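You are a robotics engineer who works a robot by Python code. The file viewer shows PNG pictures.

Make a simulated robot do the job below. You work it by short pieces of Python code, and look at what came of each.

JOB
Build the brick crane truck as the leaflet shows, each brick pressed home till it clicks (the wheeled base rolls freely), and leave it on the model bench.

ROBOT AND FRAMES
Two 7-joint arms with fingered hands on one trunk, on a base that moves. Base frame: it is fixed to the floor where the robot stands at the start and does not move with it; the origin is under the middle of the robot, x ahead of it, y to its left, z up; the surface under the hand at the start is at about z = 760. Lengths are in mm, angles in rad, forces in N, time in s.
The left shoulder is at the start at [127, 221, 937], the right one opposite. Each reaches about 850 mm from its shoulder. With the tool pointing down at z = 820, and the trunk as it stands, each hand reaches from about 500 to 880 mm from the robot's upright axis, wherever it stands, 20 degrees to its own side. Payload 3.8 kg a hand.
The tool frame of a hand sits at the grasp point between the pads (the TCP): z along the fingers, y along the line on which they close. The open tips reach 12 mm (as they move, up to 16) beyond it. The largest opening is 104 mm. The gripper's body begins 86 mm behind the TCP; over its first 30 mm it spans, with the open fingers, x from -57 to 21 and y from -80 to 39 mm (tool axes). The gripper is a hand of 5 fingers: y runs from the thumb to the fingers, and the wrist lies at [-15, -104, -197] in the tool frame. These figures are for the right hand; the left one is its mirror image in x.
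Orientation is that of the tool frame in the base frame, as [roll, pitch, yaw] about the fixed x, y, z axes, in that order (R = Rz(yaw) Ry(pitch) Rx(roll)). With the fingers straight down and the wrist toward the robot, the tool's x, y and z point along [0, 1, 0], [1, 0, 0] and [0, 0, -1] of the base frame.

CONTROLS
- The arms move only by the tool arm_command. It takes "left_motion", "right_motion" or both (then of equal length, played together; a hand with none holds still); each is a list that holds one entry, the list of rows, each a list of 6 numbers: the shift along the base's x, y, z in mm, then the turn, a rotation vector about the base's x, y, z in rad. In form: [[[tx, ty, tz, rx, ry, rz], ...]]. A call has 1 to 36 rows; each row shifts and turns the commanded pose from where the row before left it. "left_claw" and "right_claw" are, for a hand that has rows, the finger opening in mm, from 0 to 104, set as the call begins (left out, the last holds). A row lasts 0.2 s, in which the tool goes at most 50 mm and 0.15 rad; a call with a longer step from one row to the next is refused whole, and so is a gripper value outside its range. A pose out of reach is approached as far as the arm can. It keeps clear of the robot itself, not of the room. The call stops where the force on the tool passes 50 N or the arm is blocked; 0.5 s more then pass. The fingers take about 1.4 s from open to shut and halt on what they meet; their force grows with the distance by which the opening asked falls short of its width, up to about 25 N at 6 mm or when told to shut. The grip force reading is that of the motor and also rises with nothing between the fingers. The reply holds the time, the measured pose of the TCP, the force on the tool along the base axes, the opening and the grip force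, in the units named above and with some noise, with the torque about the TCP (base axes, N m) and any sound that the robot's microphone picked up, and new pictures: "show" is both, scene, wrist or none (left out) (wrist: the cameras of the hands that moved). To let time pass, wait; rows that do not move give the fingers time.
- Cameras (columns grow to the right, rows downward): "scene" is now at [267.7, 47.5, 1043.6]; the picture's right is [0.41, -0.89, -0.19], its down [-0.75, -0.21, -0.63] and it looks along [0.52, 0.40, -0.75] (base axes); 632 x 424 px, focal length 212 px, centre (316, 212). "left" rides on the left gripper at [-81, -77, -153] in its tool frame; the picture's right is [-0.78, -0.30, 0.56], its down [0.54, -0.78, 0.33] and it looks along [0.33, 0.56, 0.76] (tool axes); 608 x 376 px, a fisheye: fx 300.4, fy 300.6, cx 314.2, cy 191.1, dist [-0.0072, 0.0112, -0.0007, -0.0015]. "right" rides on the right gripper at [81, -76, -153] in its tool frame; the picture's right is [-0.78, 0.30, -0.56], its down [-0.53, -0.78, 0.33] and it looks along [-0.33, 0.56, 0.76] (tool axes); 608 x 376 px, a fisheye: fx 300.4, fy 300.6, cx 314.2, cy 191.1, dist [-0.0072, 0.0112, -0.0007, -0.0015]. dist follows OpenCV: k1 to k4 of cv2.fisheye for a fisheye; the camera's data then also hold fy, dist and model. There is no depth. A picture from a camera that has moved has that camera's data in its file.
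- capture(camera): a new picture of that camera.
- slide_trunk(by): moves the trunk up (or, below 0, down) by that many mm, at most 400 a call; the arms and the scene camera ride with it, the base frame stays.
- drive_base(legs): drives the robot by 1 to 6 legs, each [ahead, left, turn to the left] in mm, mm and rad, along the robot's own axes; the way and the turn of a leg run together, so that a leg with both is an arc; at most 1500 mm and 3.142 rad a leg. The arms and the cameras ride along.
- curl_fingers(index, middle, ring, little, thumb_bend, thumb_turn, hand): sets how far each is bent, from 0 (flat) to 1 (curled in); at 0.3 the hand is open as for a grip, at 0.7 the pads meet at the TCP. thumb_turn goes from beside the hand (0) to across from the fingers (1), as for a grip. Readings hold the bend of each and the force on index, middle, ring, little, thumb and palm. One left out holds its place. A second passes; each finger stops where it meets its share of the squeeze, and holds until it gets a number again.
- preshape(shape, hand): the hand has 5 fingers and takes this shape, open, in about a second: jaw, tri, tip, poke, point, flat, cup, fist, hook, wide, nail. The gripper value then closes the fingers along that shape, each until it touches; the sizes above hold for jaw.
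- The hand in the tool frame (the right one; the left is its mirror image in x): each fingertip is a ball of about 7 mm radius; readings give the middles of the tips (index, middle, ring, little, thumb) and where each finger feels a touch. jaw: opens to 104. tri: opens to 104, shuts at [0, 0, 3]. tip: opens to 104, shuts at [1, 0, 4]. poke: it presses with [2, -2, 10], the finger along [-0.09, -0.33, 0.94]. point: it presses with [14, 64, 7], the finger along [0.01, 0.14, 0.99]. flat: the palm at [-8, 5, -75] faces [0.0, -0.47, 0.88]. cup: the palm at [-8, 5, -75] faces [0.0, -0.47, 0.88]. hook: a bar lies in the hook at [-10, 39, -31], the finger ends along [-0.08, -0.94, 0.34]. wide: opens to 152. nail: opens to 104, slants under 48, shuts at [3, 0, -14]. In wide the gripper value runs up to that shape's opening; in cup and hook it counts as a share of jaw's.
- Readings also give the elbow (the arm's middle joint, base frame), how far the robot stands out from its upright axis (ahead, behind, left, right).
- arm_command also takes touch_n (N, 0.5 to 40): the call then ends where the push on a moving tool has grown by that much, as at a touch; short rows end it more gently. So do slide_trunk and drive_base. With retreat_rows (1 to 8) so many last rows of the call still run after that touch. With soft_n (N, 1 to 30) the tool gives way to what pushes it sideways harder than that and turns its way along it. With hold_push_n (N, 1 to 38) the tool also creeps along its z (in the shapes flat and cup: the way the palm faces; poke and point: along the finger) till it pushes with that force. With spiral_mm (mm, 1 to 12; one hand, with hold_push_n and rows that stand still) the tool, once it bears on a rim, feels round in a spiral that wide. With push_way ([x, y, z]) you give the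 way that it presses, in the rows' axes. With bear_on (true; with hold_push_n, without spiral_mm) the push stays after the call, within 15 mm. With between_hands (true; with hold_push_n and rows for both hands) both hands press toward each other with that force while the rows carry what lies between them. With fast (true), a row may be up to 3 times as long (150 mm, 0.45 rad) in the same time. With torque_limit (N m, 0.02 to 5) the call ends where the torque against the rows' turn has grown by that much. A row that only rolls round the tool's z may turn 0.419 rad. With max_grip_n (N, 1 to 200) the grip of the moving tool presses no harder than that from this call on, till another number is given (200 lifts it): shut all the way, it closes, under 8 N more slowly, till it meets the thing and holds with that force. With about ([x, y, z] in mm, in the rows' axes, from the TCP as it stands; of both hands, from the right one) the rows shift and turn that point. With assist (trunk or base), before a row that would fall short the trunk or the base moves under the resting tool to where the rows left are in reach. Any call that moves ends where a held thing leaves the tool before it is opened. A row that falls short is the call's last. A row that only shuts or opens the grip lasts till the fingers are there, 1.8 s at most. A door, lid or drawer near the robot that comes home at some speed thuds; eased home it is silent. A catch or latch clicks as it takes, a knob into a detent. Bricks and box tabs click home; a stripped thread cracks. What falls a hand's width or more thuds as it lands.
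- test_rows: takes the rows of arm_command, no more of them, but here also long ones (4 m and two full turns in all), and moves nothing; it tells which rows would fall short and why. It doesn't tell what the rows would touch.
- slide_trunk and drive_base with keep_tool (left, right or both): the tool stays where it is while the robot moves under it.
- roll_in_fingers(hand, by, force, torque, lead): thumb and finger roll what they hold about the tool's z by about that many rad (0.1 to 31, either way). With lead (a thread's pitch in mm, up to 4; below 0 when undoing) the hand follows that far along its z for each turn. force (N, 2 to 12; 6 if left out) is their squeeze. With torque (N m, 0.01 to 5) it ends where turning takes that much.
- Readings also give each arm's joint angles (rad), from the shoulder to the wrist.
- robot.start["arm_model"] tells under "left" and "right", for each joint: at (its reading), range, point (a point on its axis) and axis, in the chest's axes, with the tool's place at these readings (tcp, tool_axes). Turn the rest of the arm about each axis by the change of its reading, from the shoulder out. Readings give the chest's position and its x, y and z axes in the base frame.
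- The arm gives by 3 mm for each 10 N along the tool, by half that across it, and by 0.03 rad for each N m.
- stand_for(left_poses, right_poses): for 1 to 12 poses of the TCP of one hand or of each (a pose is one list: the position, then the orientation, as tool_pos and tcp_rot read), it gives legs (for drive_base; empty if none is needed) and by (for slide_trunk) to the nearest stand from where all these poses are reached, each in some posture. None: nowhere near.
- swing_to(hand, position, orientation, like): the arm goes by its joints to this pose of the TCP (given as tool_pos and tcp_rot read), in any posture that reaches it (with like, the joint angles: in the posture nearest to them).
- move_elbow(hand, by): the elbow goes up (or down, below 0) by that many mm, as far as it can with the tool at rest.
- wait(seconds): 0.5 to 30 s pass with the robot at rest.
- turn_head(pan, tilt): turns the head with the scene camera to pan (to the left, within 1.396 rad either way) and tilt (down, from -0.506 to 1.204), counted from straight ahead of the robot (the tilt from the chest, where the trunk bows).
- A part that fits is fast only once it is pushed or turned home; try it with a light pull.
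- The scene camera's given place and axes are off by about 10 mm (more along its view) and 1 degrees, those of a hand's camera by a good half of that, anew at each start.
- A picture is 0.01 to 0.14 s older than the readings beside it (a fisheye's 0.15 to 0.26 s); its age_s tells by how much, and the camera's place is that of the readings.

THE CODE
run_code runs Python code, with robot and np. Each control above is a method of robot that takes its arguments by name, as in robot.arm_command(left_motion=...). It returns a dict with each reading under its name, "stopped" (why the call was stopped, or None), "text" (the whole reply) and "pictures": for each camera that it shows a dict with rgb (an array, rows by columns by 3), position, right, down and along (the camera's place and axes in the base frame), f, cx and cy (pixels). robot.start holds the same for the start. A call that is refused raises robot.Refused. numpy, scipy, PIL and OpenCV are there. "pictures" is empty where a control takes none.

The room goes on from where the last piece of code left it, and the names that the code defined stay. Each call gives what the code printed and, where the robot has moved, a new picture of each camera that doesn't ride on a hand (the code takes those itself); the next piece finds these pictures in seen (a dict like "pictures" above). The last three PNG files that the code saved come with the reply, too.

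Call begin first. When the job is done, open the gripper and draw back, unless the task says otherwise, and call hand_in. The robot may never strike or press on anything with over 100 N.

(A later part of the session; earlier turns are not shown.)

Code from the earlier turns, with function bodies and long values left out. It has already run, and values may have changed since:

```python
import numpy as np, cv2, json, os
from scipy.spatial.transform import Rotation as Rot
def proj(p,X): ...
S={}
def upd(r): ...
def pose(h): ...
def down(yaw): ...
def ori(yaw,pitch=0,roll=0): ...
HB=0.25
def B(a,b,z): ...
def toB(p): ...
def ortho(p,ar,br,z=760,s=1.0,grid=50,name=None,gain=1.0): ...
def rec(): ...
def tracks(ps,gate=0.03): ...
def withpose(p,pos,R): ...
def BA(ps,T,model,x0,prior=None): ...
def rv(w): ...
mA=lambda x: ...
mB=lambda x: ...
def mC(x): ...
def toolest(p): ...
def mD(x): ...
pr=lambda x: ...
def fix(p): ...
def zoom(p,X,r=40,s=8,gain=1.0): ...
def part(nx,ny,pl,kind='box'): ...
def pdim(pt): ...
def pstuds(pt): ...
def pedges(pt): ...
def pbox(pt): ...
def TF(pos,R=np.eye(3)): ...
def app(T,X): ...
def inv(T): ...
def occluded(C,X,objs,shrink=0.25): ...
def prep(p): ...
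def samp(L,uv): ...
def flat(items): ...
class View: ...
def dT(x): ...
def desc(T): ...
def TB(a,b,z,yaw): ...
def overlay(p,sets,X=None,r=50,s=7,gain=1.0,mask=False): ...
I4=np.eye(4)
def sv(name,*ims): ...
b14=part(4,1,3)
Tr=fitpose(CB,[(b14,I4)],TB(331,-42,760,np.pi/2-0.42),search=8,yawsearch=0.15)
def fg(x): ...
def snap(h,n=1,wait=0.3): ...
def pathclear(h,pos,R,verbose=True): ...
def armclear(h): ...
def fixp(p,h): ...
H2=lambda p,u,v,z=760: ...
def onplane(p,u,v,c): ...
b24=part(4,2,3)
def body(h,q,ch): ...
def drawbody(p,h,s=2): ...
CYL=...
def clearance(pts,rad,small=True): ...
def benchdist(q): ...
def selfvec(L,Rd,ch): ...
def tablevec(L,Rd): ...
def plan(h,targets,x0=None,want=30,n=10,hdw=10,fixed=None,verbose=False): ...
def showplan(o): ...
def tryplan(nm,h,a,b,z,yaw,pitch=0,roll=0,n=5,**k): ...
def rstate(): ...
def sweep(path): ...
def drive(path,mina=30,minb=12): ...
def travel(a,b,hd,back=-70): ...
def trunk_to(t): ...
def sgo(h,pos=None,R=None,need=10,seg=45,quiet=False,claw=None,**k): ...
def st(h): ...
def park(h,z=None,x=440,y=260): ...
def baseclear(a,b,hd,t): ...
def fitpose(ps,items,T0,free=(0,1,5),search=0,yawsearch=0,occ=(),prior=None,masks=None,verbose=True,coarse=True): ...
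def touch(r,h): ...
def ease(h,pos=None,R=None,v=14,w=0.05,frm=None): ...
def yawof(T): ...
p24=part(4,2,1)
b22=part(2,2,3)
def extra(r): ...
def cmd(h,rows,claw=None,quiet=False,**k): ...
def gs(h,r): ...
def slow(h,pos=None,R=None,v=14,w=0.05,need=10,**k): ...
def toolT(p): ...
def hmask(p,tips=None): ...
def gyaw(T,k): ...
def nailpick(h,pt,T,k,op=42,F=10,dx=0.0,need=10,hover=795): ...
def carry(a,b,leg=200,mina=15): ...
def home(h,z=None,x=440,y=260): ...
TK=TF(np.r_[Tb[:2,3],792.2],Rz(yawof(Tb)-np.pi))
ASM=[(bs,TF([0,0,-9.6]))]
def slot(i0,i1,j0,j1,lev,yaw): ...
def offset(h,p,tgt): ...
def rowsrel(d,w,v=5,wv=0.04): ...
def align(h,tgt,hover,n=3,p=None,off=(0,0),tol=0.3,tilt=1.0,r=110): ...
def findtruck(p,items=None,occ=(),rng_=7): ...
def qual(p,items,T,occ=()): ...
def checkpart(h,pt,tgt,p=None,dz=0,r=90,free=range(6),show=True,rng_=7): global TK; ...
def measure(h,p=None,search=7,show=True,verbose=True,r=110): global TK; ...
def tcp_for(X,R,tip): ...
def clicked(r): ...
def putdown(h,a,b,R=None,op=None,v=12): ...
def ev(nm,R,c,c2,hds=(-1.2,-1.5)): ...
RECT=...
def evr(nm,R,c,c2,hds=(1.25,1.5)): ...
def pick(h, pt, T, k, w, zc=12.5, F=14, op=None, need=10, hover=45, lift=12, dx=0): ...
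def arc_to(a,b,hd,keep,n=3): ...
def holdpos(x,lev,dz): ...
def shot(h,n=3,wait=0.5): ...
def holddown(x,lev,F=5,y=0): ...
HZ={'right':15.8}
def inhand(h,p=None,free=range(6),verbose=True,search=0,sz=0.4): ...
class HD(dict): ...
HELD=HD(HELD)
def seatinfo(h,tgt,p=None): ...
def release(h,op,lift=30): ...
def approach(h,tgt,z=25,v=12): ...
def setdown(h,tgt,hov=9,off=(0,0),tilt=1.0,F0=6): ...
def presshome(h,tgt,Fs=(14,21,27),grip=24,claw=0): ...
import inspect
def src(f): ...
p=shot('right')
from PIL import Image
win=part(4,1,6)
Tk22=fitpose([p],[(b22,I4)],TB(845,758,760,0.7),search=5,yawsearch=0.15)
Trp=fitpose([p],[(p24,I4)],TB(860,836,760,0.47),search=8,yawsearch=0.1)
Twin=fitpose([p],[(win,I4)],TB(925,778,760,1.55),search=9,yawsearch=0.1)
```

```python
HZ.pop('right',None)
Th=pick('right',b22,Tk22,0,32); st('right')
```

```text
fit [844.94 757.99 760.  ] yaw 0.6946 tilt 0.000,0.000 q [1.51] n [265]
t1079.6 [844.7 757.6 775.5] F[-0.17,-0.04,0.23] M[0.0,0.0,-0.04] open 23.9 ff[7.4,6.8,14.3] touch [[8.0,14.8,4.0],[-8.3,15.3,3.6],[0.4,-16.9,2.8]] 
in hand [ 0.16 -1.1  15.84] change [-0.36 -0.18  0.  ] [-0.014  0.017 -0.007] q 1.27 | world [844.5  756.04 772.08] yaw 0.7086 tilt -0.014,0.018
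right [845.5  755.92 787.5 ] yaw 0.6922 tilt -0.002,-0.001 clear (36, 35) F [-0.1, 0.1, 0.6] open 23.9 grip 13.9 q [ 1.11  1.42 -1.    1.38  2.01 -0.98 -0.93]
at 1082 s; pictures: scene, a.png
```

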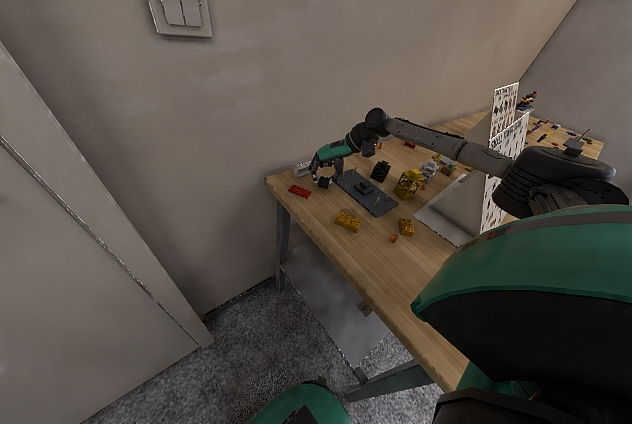

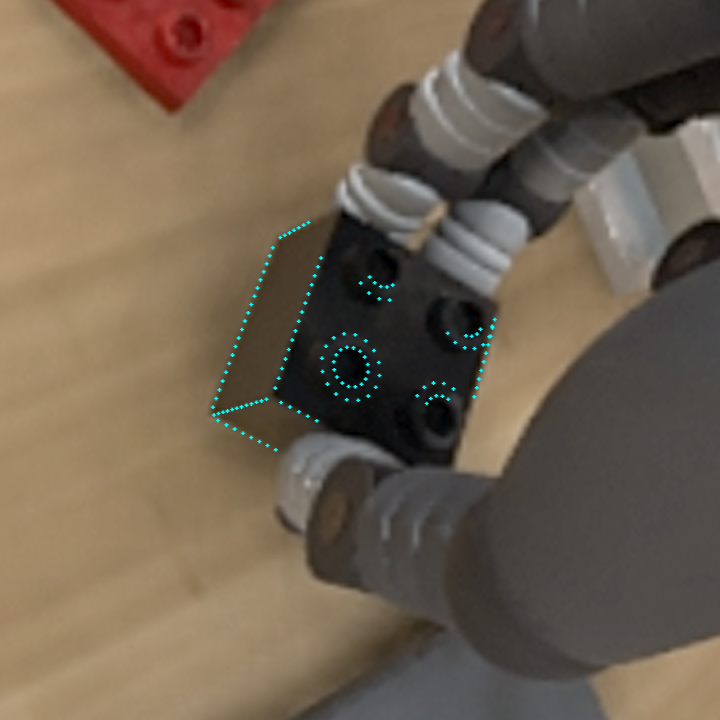

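```python
slow('right',B(835,770,835),v=10)
slow('right',B(780,800,835),down(HB+0.1),v=12,w=0.04); st('right')
print(sweep([(-130,1228,0.016)]))
p,T=inhand('right')
```

```text
right [780.46 800.7  835.5 ] yaw 0.1062 tilt 0.003,0.001 clear (95, 33) F [-0.6, 0.0, -0.2] open 23.9 grip 13.8 q [ 1.09  1.83 -1.05  2.04  1.49 -0.7   0.25]
(74, 88)
in hand [-0.03 -1.13 15.84] change [-0.03 -0.19 -0.  ] [ 0.007 -0.014  0.008] q 1.49 | world [779.26 800.69 819.59] yaw 0.1339 tilt -0.002,0.007
at 1089 s; pictures: scene
```

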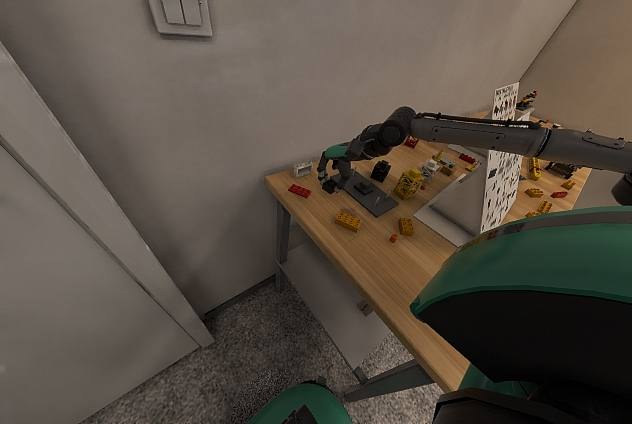

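```python
carry(-125,1228); p,T=inhand('right')
print(sweep([(-125,200,0.016)]))
carry(-125,200,leg=260); p,T=inhand('right'); st('right')
```

```text
stand [-124.86 1226.83    0.02  153.  ]
in hand [ 0.12 -1.09 15.85] change [ 0.04  0.14 -0.01] [-0.009 -0.    -0.004] q 1.65 | world [349.67 801.89 819.6 ] yaw 0.1296 tilt -0.010,0.007
(178, 58)
stand [-128.55  205.91    0.02  153.  ]
in hand [ 0.97 -1.31 15.86] change [-0.2   0.86 -0.  ] [ 0.029 -0.008 -0.01 ] q 1.54 | world [ 348.18 -219.85  819.33] yaw 0.1195 tilt 0.019,-0.001
right [ 349.46 -221.13  834.9 ] yaw 0.1102 tilt 0.004,0.002 clear (226, 32) F [0.2, 0.4, -1.3] open 24.2 grip 13.9 q [ 1.09  1.83 -1.05  2.04  1.49 -0.7   0.25]
at 1106 s; pictures: scene
```

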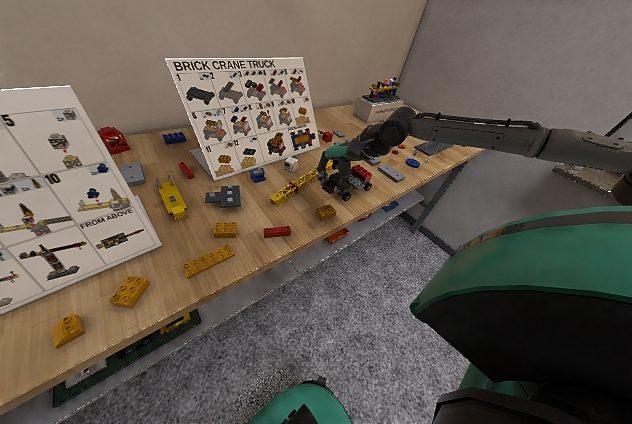

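```python
slow('right',B(360,-221,860),down(HB-0.01),v=8)
arc_to(-190,-280,0.0,'right',n=3); st('right'); p,T=inhand('right')
tgt=slot(3,4,1,2,1,0)
approach('right',tgt); st('right')
p=measure('right',search=14)
```

```text
[-148.9    38.54    0.01  153.  ] [ 358. -222.  861.]  [] (288, 32) (229, 31)
[-167.06 -116.28    0.01  153.  ] [ 360. -218.  860.]  [] (296, 33) (228, 31)
[-192.91 -278.12   -0.01  153.  ] [ 358. -220.  859.]  [] (372, 33) (230, 31)
right [ 358.27 -219.77  858.6 ] yaw -0.0138 tilt 0.006,0.001 clear (230, 31) F [1.9, 0.2, -0.7] open 24.2 grip 14.1 q [ 1.41  0.21 -1.18  1.7   0.56 -1.7   1.21]
in hand [ 0.51 -1.2  15.85] change [ 0.1  -0.46  0.01] [-0.011  0.001  0.003] q 1.51 | world [ 357.15 -219.35  842.49] yaw -0.0004 tilt 0.009,-0.001
right [ 372.83 -334.13  859.4 ] yaw 1.5414 tilt 0.008,0.004 clear (194, 27) F [1.3, 0.4, 0.0] open 24.5 grip 14.1 q [ 1.37  0.53 -0.94  1.44  1.59 -1.44 -0.78]
in hand [ 0.68 -0.63 15.84] change [0.57 0.16 0.01] [-0.001 -0.006  0.005] q 1.47 | world [ 371.91 -335.12  843.94] yaw 1.5598 tilt 0.010,-0.004
truck [ 374.09 -336.69  792.  ] yaw -1.5848 tilt 0.000,0.000 q 1.56
at 1128 s; pictures: scene, a.png
```

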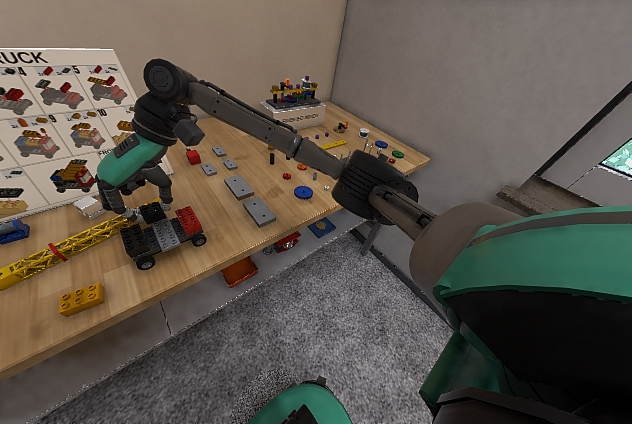

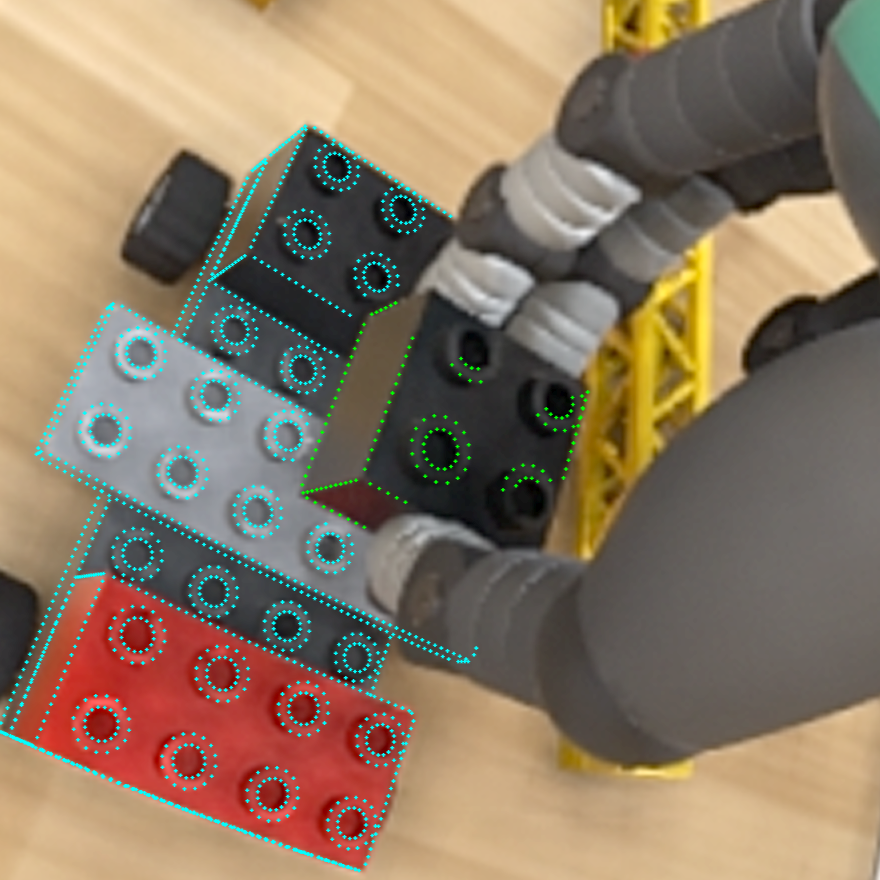

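```python
tgt=slot(3,4,1,2,1,np.pi/2)
slow('right',None,down(HB+0.3),w=0.05)
approach('right',tgt); st('right')
setdown('right',tgt)
```

```text
right [ 374.29 -336.87  859.7 ] yaw -0.0378 tilt -0.007,0.006 clear (202, 28) F [0.2, 0.5, -0.1] open 24.5 grip 14.4 q [ 1.36  0.54 -1.09  1.87  0.66 -1.64  1.1 ]
in hand [ 0.54 -1.24 15.85] change [-0.61 -0.13 -0.  ] [ 0.002  0.021 -0.012] q 1.46 | world [ 373.28 -336.15  844.46] yaw -0.0317 tilt -0.003,0.018
truck [ 373.8  -337.3   792.26] yaw -1.5843 tilt 0.000,0.000 q 1.35
  err [  0.52  -1.15 -36.8 ] [ 0.003 -0.018  0.018] truck [ 373.8  -337.3   792.26] yaw -1.5843 ti inhand [ 0.54 -1.24 15.85]
  err [-0.95 -0.14  0.72] [ 0.005  0.012 -0.006] truck [ 373.2  -337.62  792.76] yaw -1.5840 ti inhand [ 0.12 -0.97 15.83]
  err [0.3  0.37 0.03] [ 0.004  0.008 -0.   ] truck [ 372.78 -337.37  792.15] yaw -1.5837 ti inhand [ 0.05 -0.92 15.83]
  err [ 0.3   0.37 -2.47] [ 0.004  0.008 -0.   ] truck [ 372.78 -337.37  792.15] yaw -1.5837 ti inhand [ 0.05 -0.92 15.83]
  err [-0.31 -0.93 -0.6 ] [-0.003 -0.     0.005] truck [ 373.45 -337.15  793.05] yaw -1.5831 ti inhand [ 0.06 -0.92 15.83]
t1144.9 [ 375.  -338.7  816.6] F[-0.1,-0.2,1.9] M[-0.02,0.01,0.02] open 24.6 ff[7.4,7.1,14.8] touch [[8.8,13.3,3.0],[-7.6,14.0,4.0],[0.1,-17.1,3.7]] TOUCHSTOP
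t1146.1 [ 374.7 -338.2  816.4] F[-0.08,-0.03,3.99] M[-0.01,0.03,-0.06] open 25.0 ff[7.5,7.6,15.4] touch [[8.8,13.6,3.8],[-8.8,14.1,4.4],[0.4,-17.2,3.2]] 
  seat: height 3.22 cross 0.09 along sight -1.77 rot [-0.008 -0.    -0.003] truck [ 372.97 -336.89  792.36] yaw -1.5848
at 1147 s; pictures: scene, a.png
```

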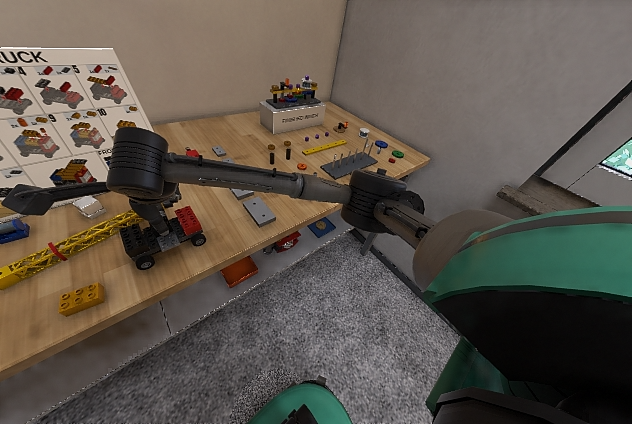

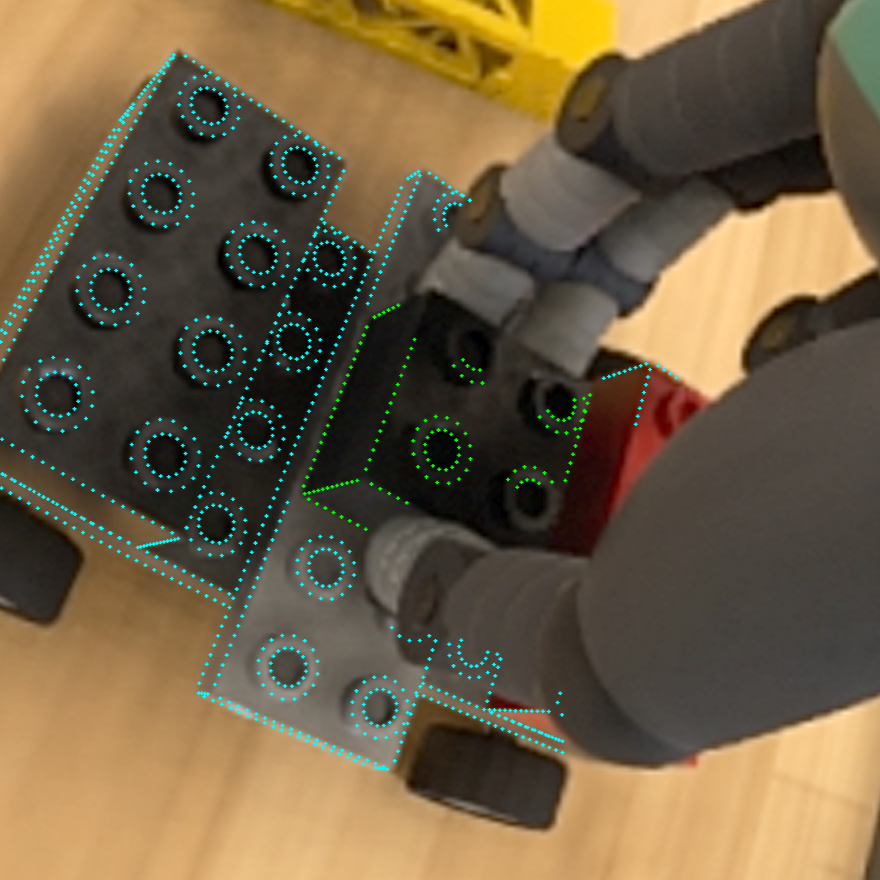

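```python
presshome('right',tgt,Fs=(11,16,22))
```

```text
t1147.6 [ 374.5 -338.2  816.3] F[-0.85,-0.02,5.34] M[-0.04,0.02,-0.01] open 22.0 ff[12.8,12.3,25.9] touch [[9.5,14.3,3.5],[-8.2,14.9,2.9],[0.1,-17.4,3.0]] 
t1149.1 [ 373.8 -337.9  814. ] F[-0.66,0.05,8.94] M[0.0,0.0,-0.05] open 22.7 ff[14.5,11.9,26.2] touch [[8.7,15.1,4.7],[-7.8,15.3,3.6],[-0.2,-17.0,3.0]] 
t1150.5 [ 373.8 -337.6  813.7] F[-1.27,-0.22,14.82] M[0.0,0.01,-0.05] open 23.0 ff[16.6,12.0,29.5] touch [[8.3,16.0,5.8],[-8.1,14.2,3.0],[0.0,-17.1,3.8]] 
t1152.1 [ 373.8 -337.4  813.6] F[-1.17,-0.25,20.89] M[0.06,0.09,-0.02] open 23.2 ff[18.5,12.3,33.1] touch [[8.5,16.0,6.3],[-8.9,14.8,3.0],[-1.4,-17.2,4.7]] 
  seat: height 1.78 cross 0.16 along sight -3.13 rot [-0.014  0.017  0.001] truck [ 372.59 -336.18  792.11] yaw -1.5846
at 1153 s; pictures: scene, a.png
```

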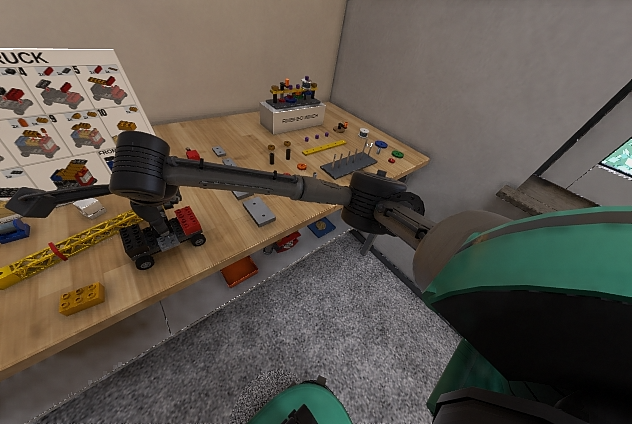

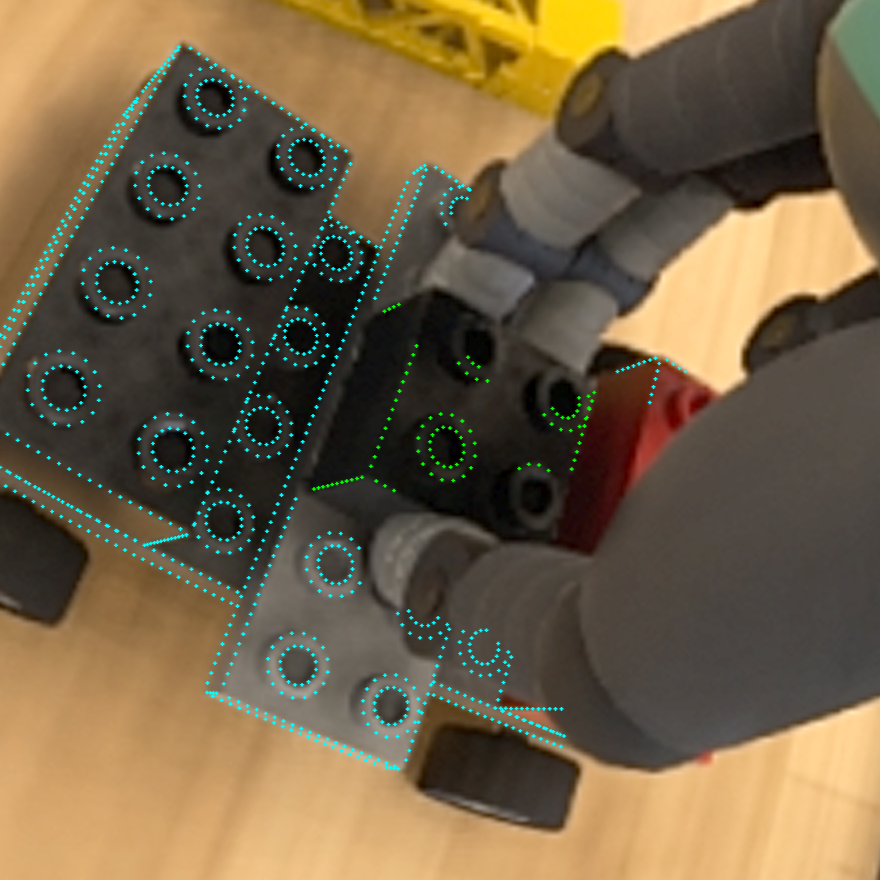

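```python
release('right',44)
slow('right',pose('right')[0]+B(20,-30,0),v=10)
p,T=checkpart('right',b22,tgt,dz=1.5)
```

```text
height only 2.01 q 1.21 | free [ 0.52 -0.73  0.26] [-0.004 -0.005 -0.   ] q 1.23 | truck [ 373.04 -337.19  792.63] yaw -1.5856  q 1.42
at 1160 s; pictures: scene, a.png
```

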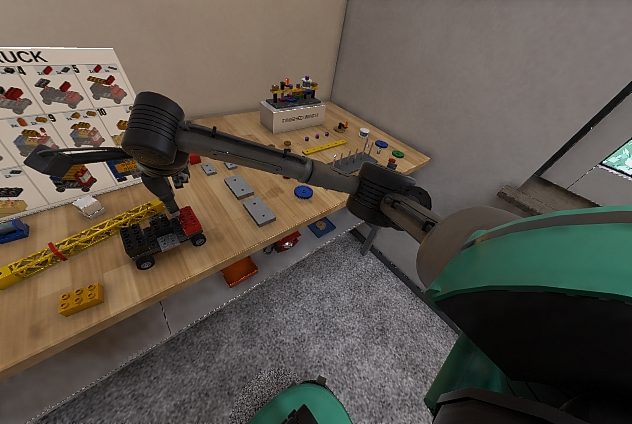

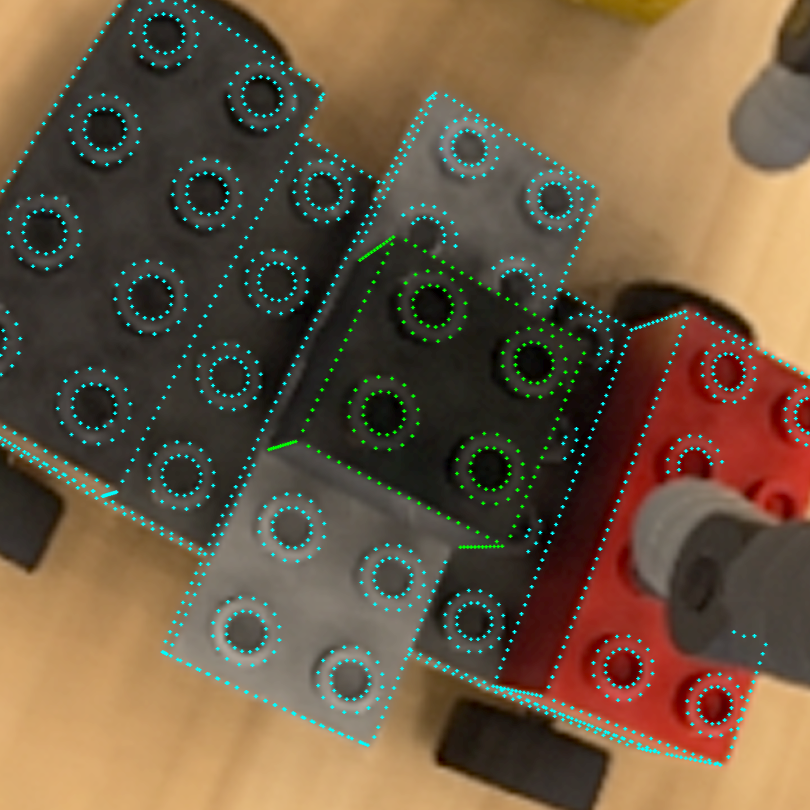

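```python
def shape(h,s):
    r=upd(robot.preshape(shape=s,hand=h))
    if r['stopped']: print(r['stopped'])
def pokeover(h,x,y,lev,yaw=0.0,pitch=0.35,dz=22,n=1,items=None,v=12):
    global TK
    R=ori(HB+yaw,pitch); tip=np.array(S[h+'_fingertips'][0])
    slow(h,app(TK,[x,y,lev*6.4+dz])-R@tip,R,v=v)
    for i in range(n):
        p=shot(h); TK=findtruck(p,items or ASM); tip=np.array(S[h+'_fingertips'][0])
        e=app(TK,[x,y,lev*6.4+dz])-(p['tool'][0]+p['tool'][1]@tip); print('  tip err',toB(e).round(1),desc(TK)[:38],qual(p,items or ASM,TK))
    return e
def pokedown(h,e,Fs=(8,14,20,26),dz=22,up=True):
    cmd(h,rowsrel(e+[0,0,-(dz-14)],np.zeros(3),v=4),quiet=True)
    cmd(h,[[0,0,-1,0,0,0]]*12,touch_n=1.5)
    ok=False
    for F in Fs:
        r=cmd(h,[[0]*6]*6,hold_push_n=F,push_way=[0,0,-1]); tp=pose(h)[0]+pose(h)[1]@np.array(S[h+'_fingertips'][0]); print('    tip in truck',app(inv(TK),tp).round(1))
        if clicked(r): ok=True; break
    if up:
        cmd(h,[[0]*6]*4,hold_push_n=2,push_way=[0,0,-1],quiet=True)
        cmd(h,[[0,0,1.5,0,0,0]]*2+rowsrel(np.array([0,0,27.]),np.zeros(3),v=6),quiet=True)
    return ok
slow('right',pose('right')[0]+[0,0,30],v=14); shape('right','poke')
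e=pokeover('right',0,0,4,items=ASM+[(b22,tgt@TF([0,0,1]))])
print(pokedown('right',e))
```

```text
tip err [ 2.5 -0.7  0.2] [ 373.1  -336.81  792.02] yaw -1.5853  1.27
t1170.4 [ 372.3 -338.9  827.9] F[-0.7,-0.9,1.8] M[0.05,0.0,-0.01] open 0.1 ff[2.9,0.1,0.0] touch [[0.6,2.3,9.0],-,-] TOUCHSTOP
t1172.1 [ 371.6 -338.9  827.8] F[-0.85,-0.11,6.22] M[0.01,-0.05,-0.01] open 0.1 ff[11.4,0.0,0.0] touch [[2.1,3.3,10.1],-,-] 
    tip in truck [-0.5  0.1 33.1]
['heard: click']
t1173.9 [ 372.6 -339.2  825.6] F[0.41,0.12,12.81] M[0.04,-0.08,0.02] open 0.1 ff[14.0,0.1,0.1] touch [[4.5,1.3,9.2],-,-] 
    tip in truck [-1.2 -1.3 31.8]
True
at 1178 s; pictures: scene
```

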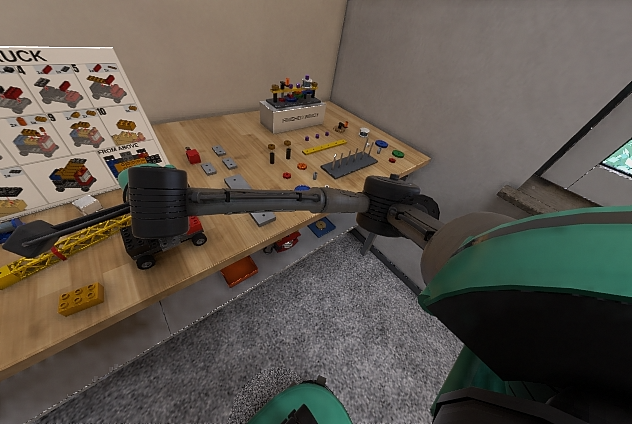

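```python
p,T=checkpart('right',b22,tgt); ASM.append((b22,tgt))
slow('right',B(345,-338,875),down(HB-0.2),v=14); shape('right','tri'); cmd('right',[[0]*6]*3,claw=36,quiet=True)
carry(-190,10,leg=400); st('right')
HZ.pop('right',None)
Th=pick('right',b14,Tr,-1,16,zc=13.5); st('right')
```

```text
height only 0.00 q 1.4 | free [-1.49  0.41  1.49] [-0.015  0.012  0.   ] q 1.41 | truck [ 371.55 -338.44  791.85] yaw -1.5864  q 1.36
stand [-194.8     7.11    0.    153.  ]
right [348.11 -49.36 873.8 ] yaw -0.2038 tilt 0.001,-0.003 clear (212, 31) F [-0.7, -0.6, -0.1] open 36.4 grip 0.1 q [ 1.31  0.48 -1.02  1.96  0.56 -1.85  1.25]
fit [331.18 -46.73 760.  ] yaw 1.1343 tilt 0.000,0.000 q [1.62] n [245]
t1193.9 [329.3 -44.9 777.2] F[-0.16,-0.04,0.32] M[0.04,0.02,0.01] open 10.5 ff[7.4,5.6,12.9] touch [[8.9,5.7,4.4],[-9.0,7.0,2.8],[0.5,-8.1,2.9]] 
in hand [-1.27 -1.67 17.01] change [-0.27  0.6   0.  ] [ 0.03   0.028 -0.014] q 1.46 | world [329.1  -46.86 771.66] yaw 1.1973 tilt 0.029,0.030
right [331.68 -46.61 788.7 ] yaw -0.4368 tilt -0.002,-0.001 clear (196, 31) F [-0.2, -0.7, 0.9] open 9.9 grip 13.6 q [ 1.16  0.45 -1.14  1.92  0.37 -1.88  1.5 ]
at 1197 s; pictures: scene, a.png
```

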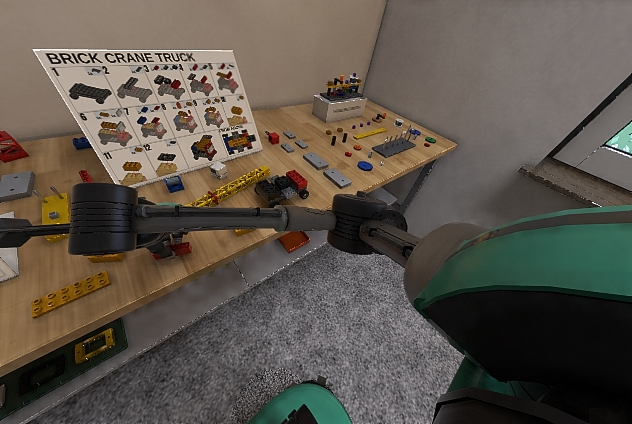

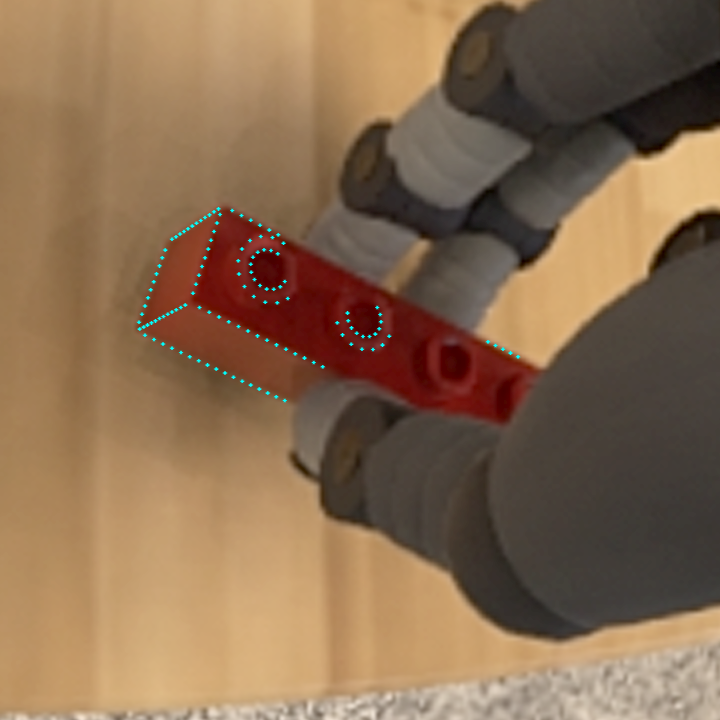

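```python
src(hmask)
slow('right',B(350,-46,860),v=8)
slow('right',B(360,-80,860),down(HB+1.3),w=0.05); st('right')
carry(-190,-228); p,T=inhand('right')
tgt=slot(6,6,0,3,3,np.pi/2)
approach('right',tgt); st('right')
p=measure('right',search=14)
```

```text
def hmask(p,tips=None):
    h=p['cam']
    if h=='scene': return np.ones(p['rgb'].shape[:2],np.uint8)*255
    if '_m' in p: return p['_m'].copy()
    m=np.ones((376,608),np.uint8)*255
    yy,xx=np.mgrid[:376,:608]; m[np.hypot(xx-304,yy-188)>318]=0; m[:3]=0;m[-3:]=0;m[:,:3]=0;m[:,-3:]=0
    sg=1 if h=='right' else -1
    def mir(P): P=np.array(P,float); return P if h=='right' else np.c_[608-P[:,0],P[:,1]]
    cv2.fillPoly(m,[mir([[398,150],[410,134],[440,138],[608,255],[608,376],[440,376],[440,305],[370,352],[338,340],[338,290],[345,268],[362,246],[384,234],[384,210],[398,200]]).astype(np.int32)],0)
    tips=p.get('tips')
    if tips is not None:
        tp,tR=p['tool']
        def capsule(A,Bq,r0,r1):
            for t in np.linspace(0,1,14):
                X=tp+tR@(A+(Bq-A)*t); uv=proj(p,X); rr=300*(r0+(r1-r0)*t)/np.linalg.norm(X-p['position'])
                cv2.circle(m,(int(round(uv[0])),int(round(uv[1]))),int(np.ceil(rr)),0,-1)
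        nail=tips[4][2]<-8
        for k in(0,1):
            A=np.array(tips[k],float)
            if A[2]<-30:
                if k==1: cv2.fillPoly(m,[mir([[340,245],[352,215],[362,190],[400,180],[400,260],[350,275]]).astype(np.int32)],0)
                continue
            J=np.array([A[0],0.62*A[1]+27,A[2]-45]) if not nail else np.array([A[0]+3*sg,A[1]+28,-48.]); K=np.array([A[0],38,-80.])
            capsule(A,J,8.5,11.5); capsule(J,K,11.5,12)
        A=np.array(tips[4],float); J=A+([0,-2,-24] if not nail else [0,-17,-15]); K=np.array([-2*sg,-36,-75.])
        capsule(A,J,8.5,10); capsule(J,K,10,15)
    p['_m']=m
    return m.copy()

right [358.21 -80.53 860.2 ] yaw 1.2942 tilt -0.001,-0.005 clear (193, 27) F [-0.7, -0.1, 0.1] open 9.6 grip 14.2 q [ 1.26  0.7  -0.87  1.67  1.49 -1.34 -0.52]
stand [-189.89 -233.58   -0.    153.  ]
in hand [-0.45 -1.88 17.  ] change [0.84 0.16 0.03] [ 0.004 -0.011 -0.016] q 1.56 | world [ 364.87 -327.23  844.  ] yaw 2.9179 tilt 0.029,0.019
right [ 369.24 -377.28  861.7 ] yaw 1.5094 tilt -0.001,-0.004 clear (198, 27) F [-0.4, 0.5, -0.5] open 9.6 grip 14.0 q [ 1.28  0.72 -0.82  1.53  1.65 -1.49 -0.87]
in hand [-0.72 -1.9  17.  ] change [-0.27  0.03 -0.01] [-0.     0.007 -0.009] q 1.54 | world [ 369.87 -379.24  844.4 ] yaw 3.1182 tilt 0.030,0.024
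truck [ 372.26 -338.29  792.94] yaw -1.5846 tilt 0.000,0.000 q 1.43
at 1215 s; pictures: scene, a.png
```

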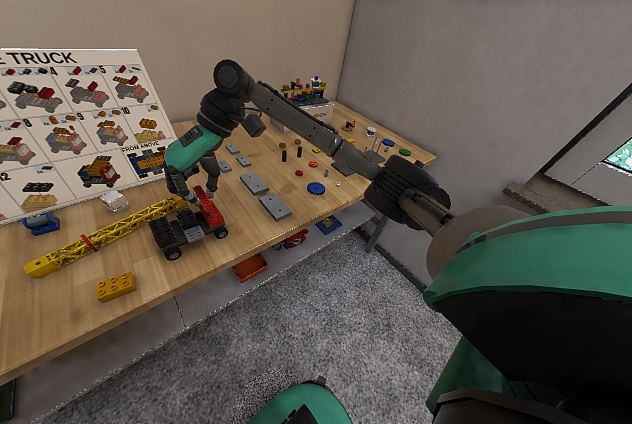

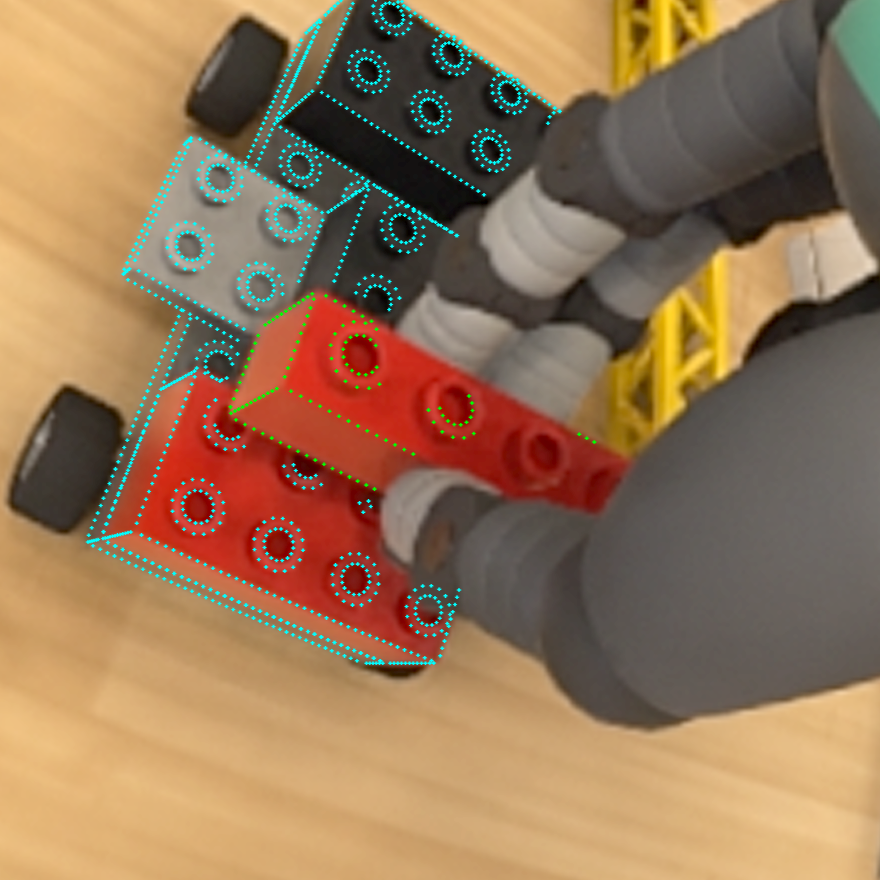

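```python
Th=toolT(p)@HELD['right'][1]
sv('a.png',overlay(p,[([(b14,I4)],Th)],X=p['tool'][0]+[0,0,-10],r=110,s=4,gain=1.4,mask=True))
print(np.array(p['tips']).round(1))
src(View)
```

```text
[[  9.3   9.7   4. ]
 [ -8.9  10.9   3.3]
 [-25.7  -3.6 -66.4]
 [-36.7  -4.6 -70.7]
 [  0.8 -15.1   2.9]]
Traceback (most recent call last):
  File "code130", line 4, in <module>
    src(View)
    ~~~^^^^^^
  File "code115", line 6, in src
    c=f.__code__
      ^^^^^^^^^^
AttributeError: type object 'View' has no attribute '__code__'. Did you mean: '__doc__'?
at 1215 s; pictures: a.png
```

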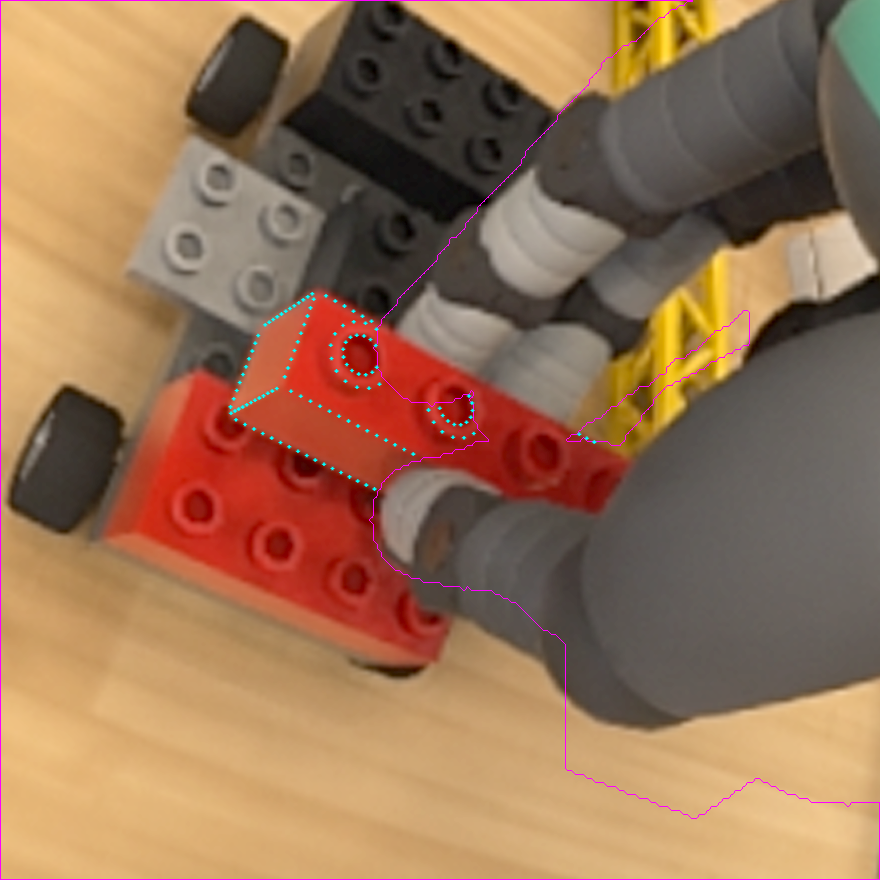

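```python
c=proj(p,p['tool'][0]+[0,0,-10]); print(c)
poly=np.array([[572,560],[590,505],[615,470],[672,398],[745,335],[870,290]])/4+c-110; print(poly.round())
PALM=np.vstack([poly,[[440,138],[608,255],[608,376],[338,376],[338,300]]])
def hmask2(p):
    h=p['cam']; tips=np.array(p['tips'],float)
    if tips[4][2]<-8 or tips[0][2]<-8: return hmask(p)
    m=np.ones((376,608),np.uint8)*255; P_=PALM if h=='right' else np.c_[608-PALM[:,0],PALM[:,1]]
    cv2.fillPoly(m,[P_.round().astype(np.int32)],0); tp,tR=p['tool']; sg=1 if h=='right' else -1
    def capsule(A,Bq,r0,r1):
        for t in np.linspace(0,1,14):
            X=tp+tR@(A+(Bq-A)*t); uv=proj(p,X); cv2.circle(m,(int(round(uv[0])),int(round(uv[1]))),int(np.ceil(300*(r0+(r1-r0)*t)/np.linalg.norm(X-p['position']))),0,-1)
    A=tips[4]; J=A+[0,-3,-24]; capsule(A,J,8,8.5); capsule(J,np.array([-2*sg,-36,-75.]),8.5,10)
    return m
def inhand(h,p=None,free=range(6),verbose=True,search=0,sz=0.4):
    p=p or shot(h); pt,Tt=HELD[h]; Ti=inv(toolT(p)); z0=HZ.setdefault(h,Tt[2,3])
    if pt['kind']=='round' and len(list(free))==6: free=(0,1,2,3,4)
    pr=(lambda T:12*np.log1p(((Ti@T)[2,3]-z0)**2/sz**2)) if sz else None
    q=dict(p); q['_m']=hmask2(p)
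    T=fitpose([q],[(pt,I4)],toolT(p)@Tt,free=free,verbose=False,search=search,prior=pr); Tn=Ti@T
    d=inv(Tt)@Tn
    if verbose: print('in hand',Tn[:3,3].round(2),'change',d[:3,3].round(2),Rot.from_matrix(d[:3,:3]).as_rotvec().round(3),'q',qual(q,[(pt,I4)],T),'| world',desc(T))
    HELD[h]=(pt,Tn); return p,T
p,Th=inhand('right',p); q=dict(p); q['_m']=hmask2(p)
sv('a.png',overlay(q,[([(b14,I4)],Th)],X=p['tool'][0]+[0,0,-10],r=110,s=4,gain=1.4,mask=True))
```

```text
[306.207 258.046]
[[339. 288.]
 [344. 274.]
 [350. 266.]
 [364. 248.]
 [382. 232.]
 [414. 221.]]
in hand [-0.73 -1.92 17.  ] change [-0.01  0.02  0.  ] [-0.001  0.001 -0.001] q 1.52 | world [ 369.89 -379.26  844.41] yaw 3.1170 tilt 0.029,0.025
at 1215 s; pictures: a.png
```

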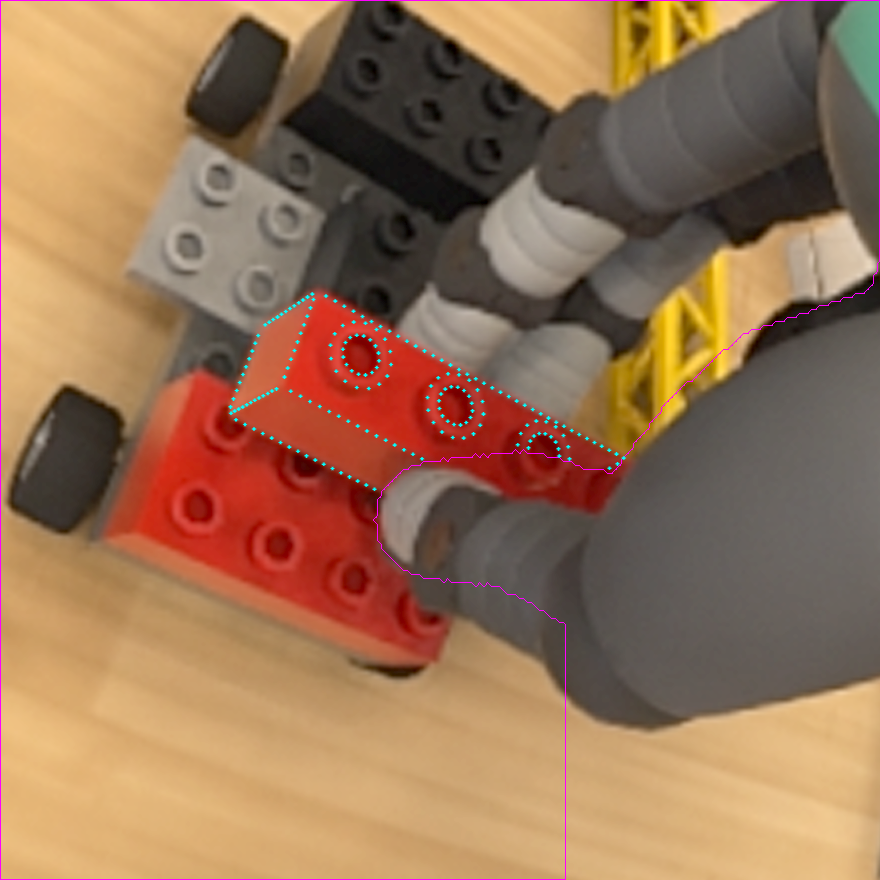

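```python
setdown('right',tgt,F0=5)
```

```text
in hand [-0.73 -1.9  17.  ] change [-0.   -0.02 -0.  ] [-0.001  0.     0.001] q 1.52 | world [ 369.92 -379.14  844.41] yaw 3.1177 tilt 0.028,0.025
truck [ 372.25 -338.31  792.96] yaw -1.5846 tilt 0.000,0.000 q 1.46
  err [  1.79   0.83 -23.25] [0.028 0.025 0.01 ] truck [ 372.25 -338.31  792.96] yaw -1.5846 ti inhand [-0.73 -1.9  17.  ]
  err [ 0.15 -0.74  0.6 ] [-0.004 -0.02  -0.025] truck [ 373.13 -338.78  792.2 ] yaw -1.5855 ti inhand [-0.62 -1.6  17.  ]
  err [-0.19  0.12  0.03] [0.001 0.001 0.001] truck [ 373.53 -338.25  792.84] yaw -1.5850 ti inhand [-0.41 -1.63 17.  ]
  err [-0.19  0.12 -2.47] [0.001 0.001 0.001] truck [ 373.53 -338.25  792.84] yaw -1.5850 ti inhand [-0.41 -1.63 17.  ]
  err [-0.65 -0.08 -0.09] [0.001 0.006 0.014] truck [ 372.14 -337.3   793.1 ] yaw -1.5852 ti inhand [-0.41 -1.54 17.  ]
t1222.8 [ 370.2 -376.6  831.6] F[-0.4,0.5,1.2] M[0.02,-0.01,-0.03] open 10.4 ff[7.6,5.9,13.6] touch [[9.1,6.2,4.2],[-8.9,6.5,2.7],[0.5,-8.9,3.3]] TOUCHSTOP
t1223.9 [ 370.3 -376.3  831.2] F[-0.47,-0.44,3.16] M[-0.02,-0.03,0.0] open 10.6 ff[8.0,6.1,14.1] touch [[9.9,6.2,4.2],[-9.2,6.8,3.5],[0.8,-10.0,2.5]] 
  seat: height 1.71 cross 0.72 along sight 0.95 rot [-0.002 -0.004  0.003] truck [ 372.21 -337.75  792.66] yaw -1.5845
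at 1224 s; pictures: scene, a.png
```

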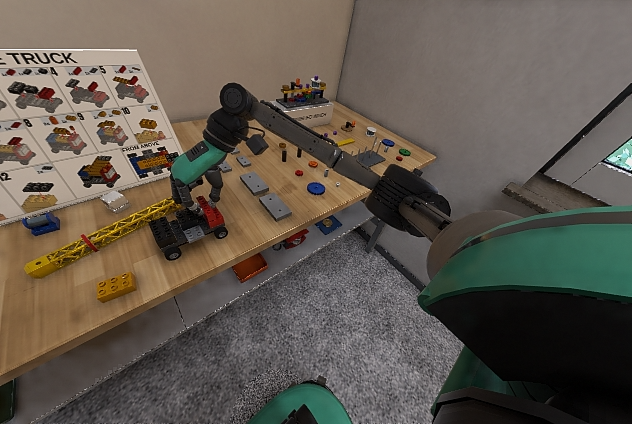

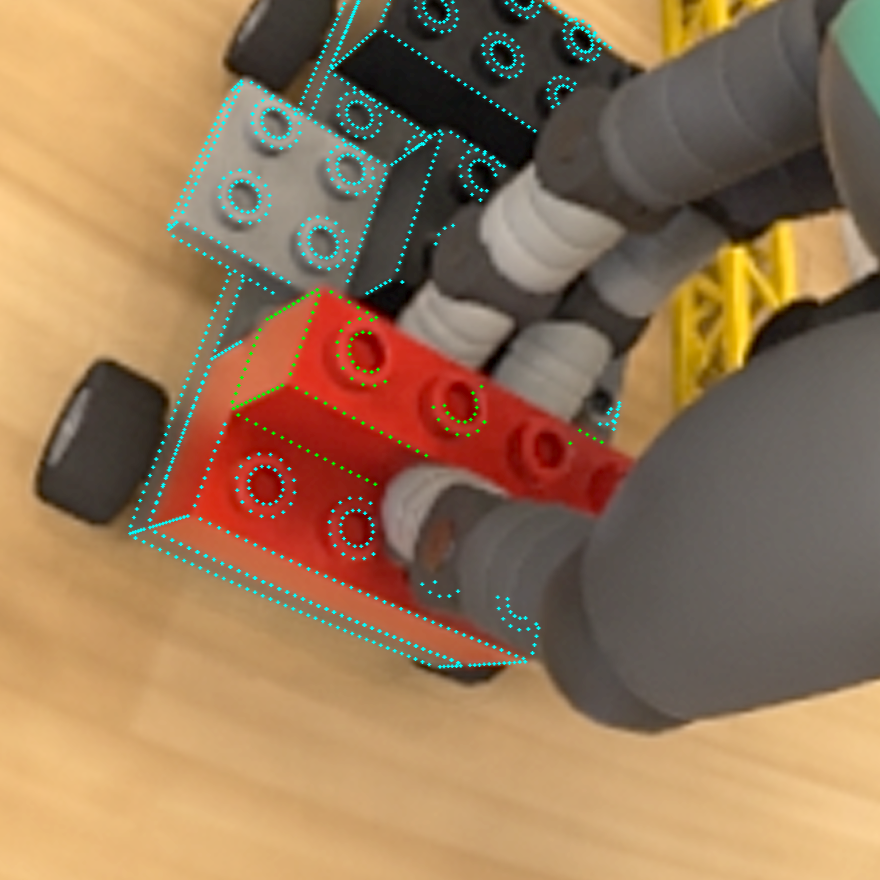

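```python
print(presshome('right',tgt,Fs=(10,15,19),grip=22))
```

```text
t1225.5 [ 371.7 -376.2  830.6] F[-0.18,-0.1,6.32] M[-0.03,0.0,-0.02] open 9.0 ff[11.6,9.2,21.1] touch [[9.6,6.4,3.4],[-8.5,6.2,3.6],[2.1,-10.7,3.0]] 
t1226.8 [ 371.7 -376.6  830.3] F[1.11,0.15,8.4] M[-0.03,0.04,-0.02] open 9.1 ff[11.8,9.7,21.6] touch [[10.0,5.7,3.9],[-8.4,5.4,2.8],[1.3,-10.1,3.1]] 
t1228.3 [ 370.3 -375.7  830.3] F[0.68,0.08,13.55] M[-0.02,0.02,0.04] open 9.2 ff[13.4,10.1,23.8] touch [[9.7,6.1,3.9],[-8.9,6.7,3.3],[0.5,-9.5,3.0]] 
t1229.7 [ 370.  -375.4  829.8] F[-0.34,-0.46,18.06] M[0.01,0.03,-0.04] open 9.5 ff[13.8,10.8,24.6] touch [[10.3,5.8,3.2],[-9.1,6.8,3.2],[1.0,-9.5,1.9]] 
  seat: height 2.56 cross 0.87 along sight -1.70 rot [-0.016  0.01   0.01 ] truck [ 372.83 -337.93  792.98] yaw -1.5850 
False
at 1230 s; pictures: scene, a.png
```

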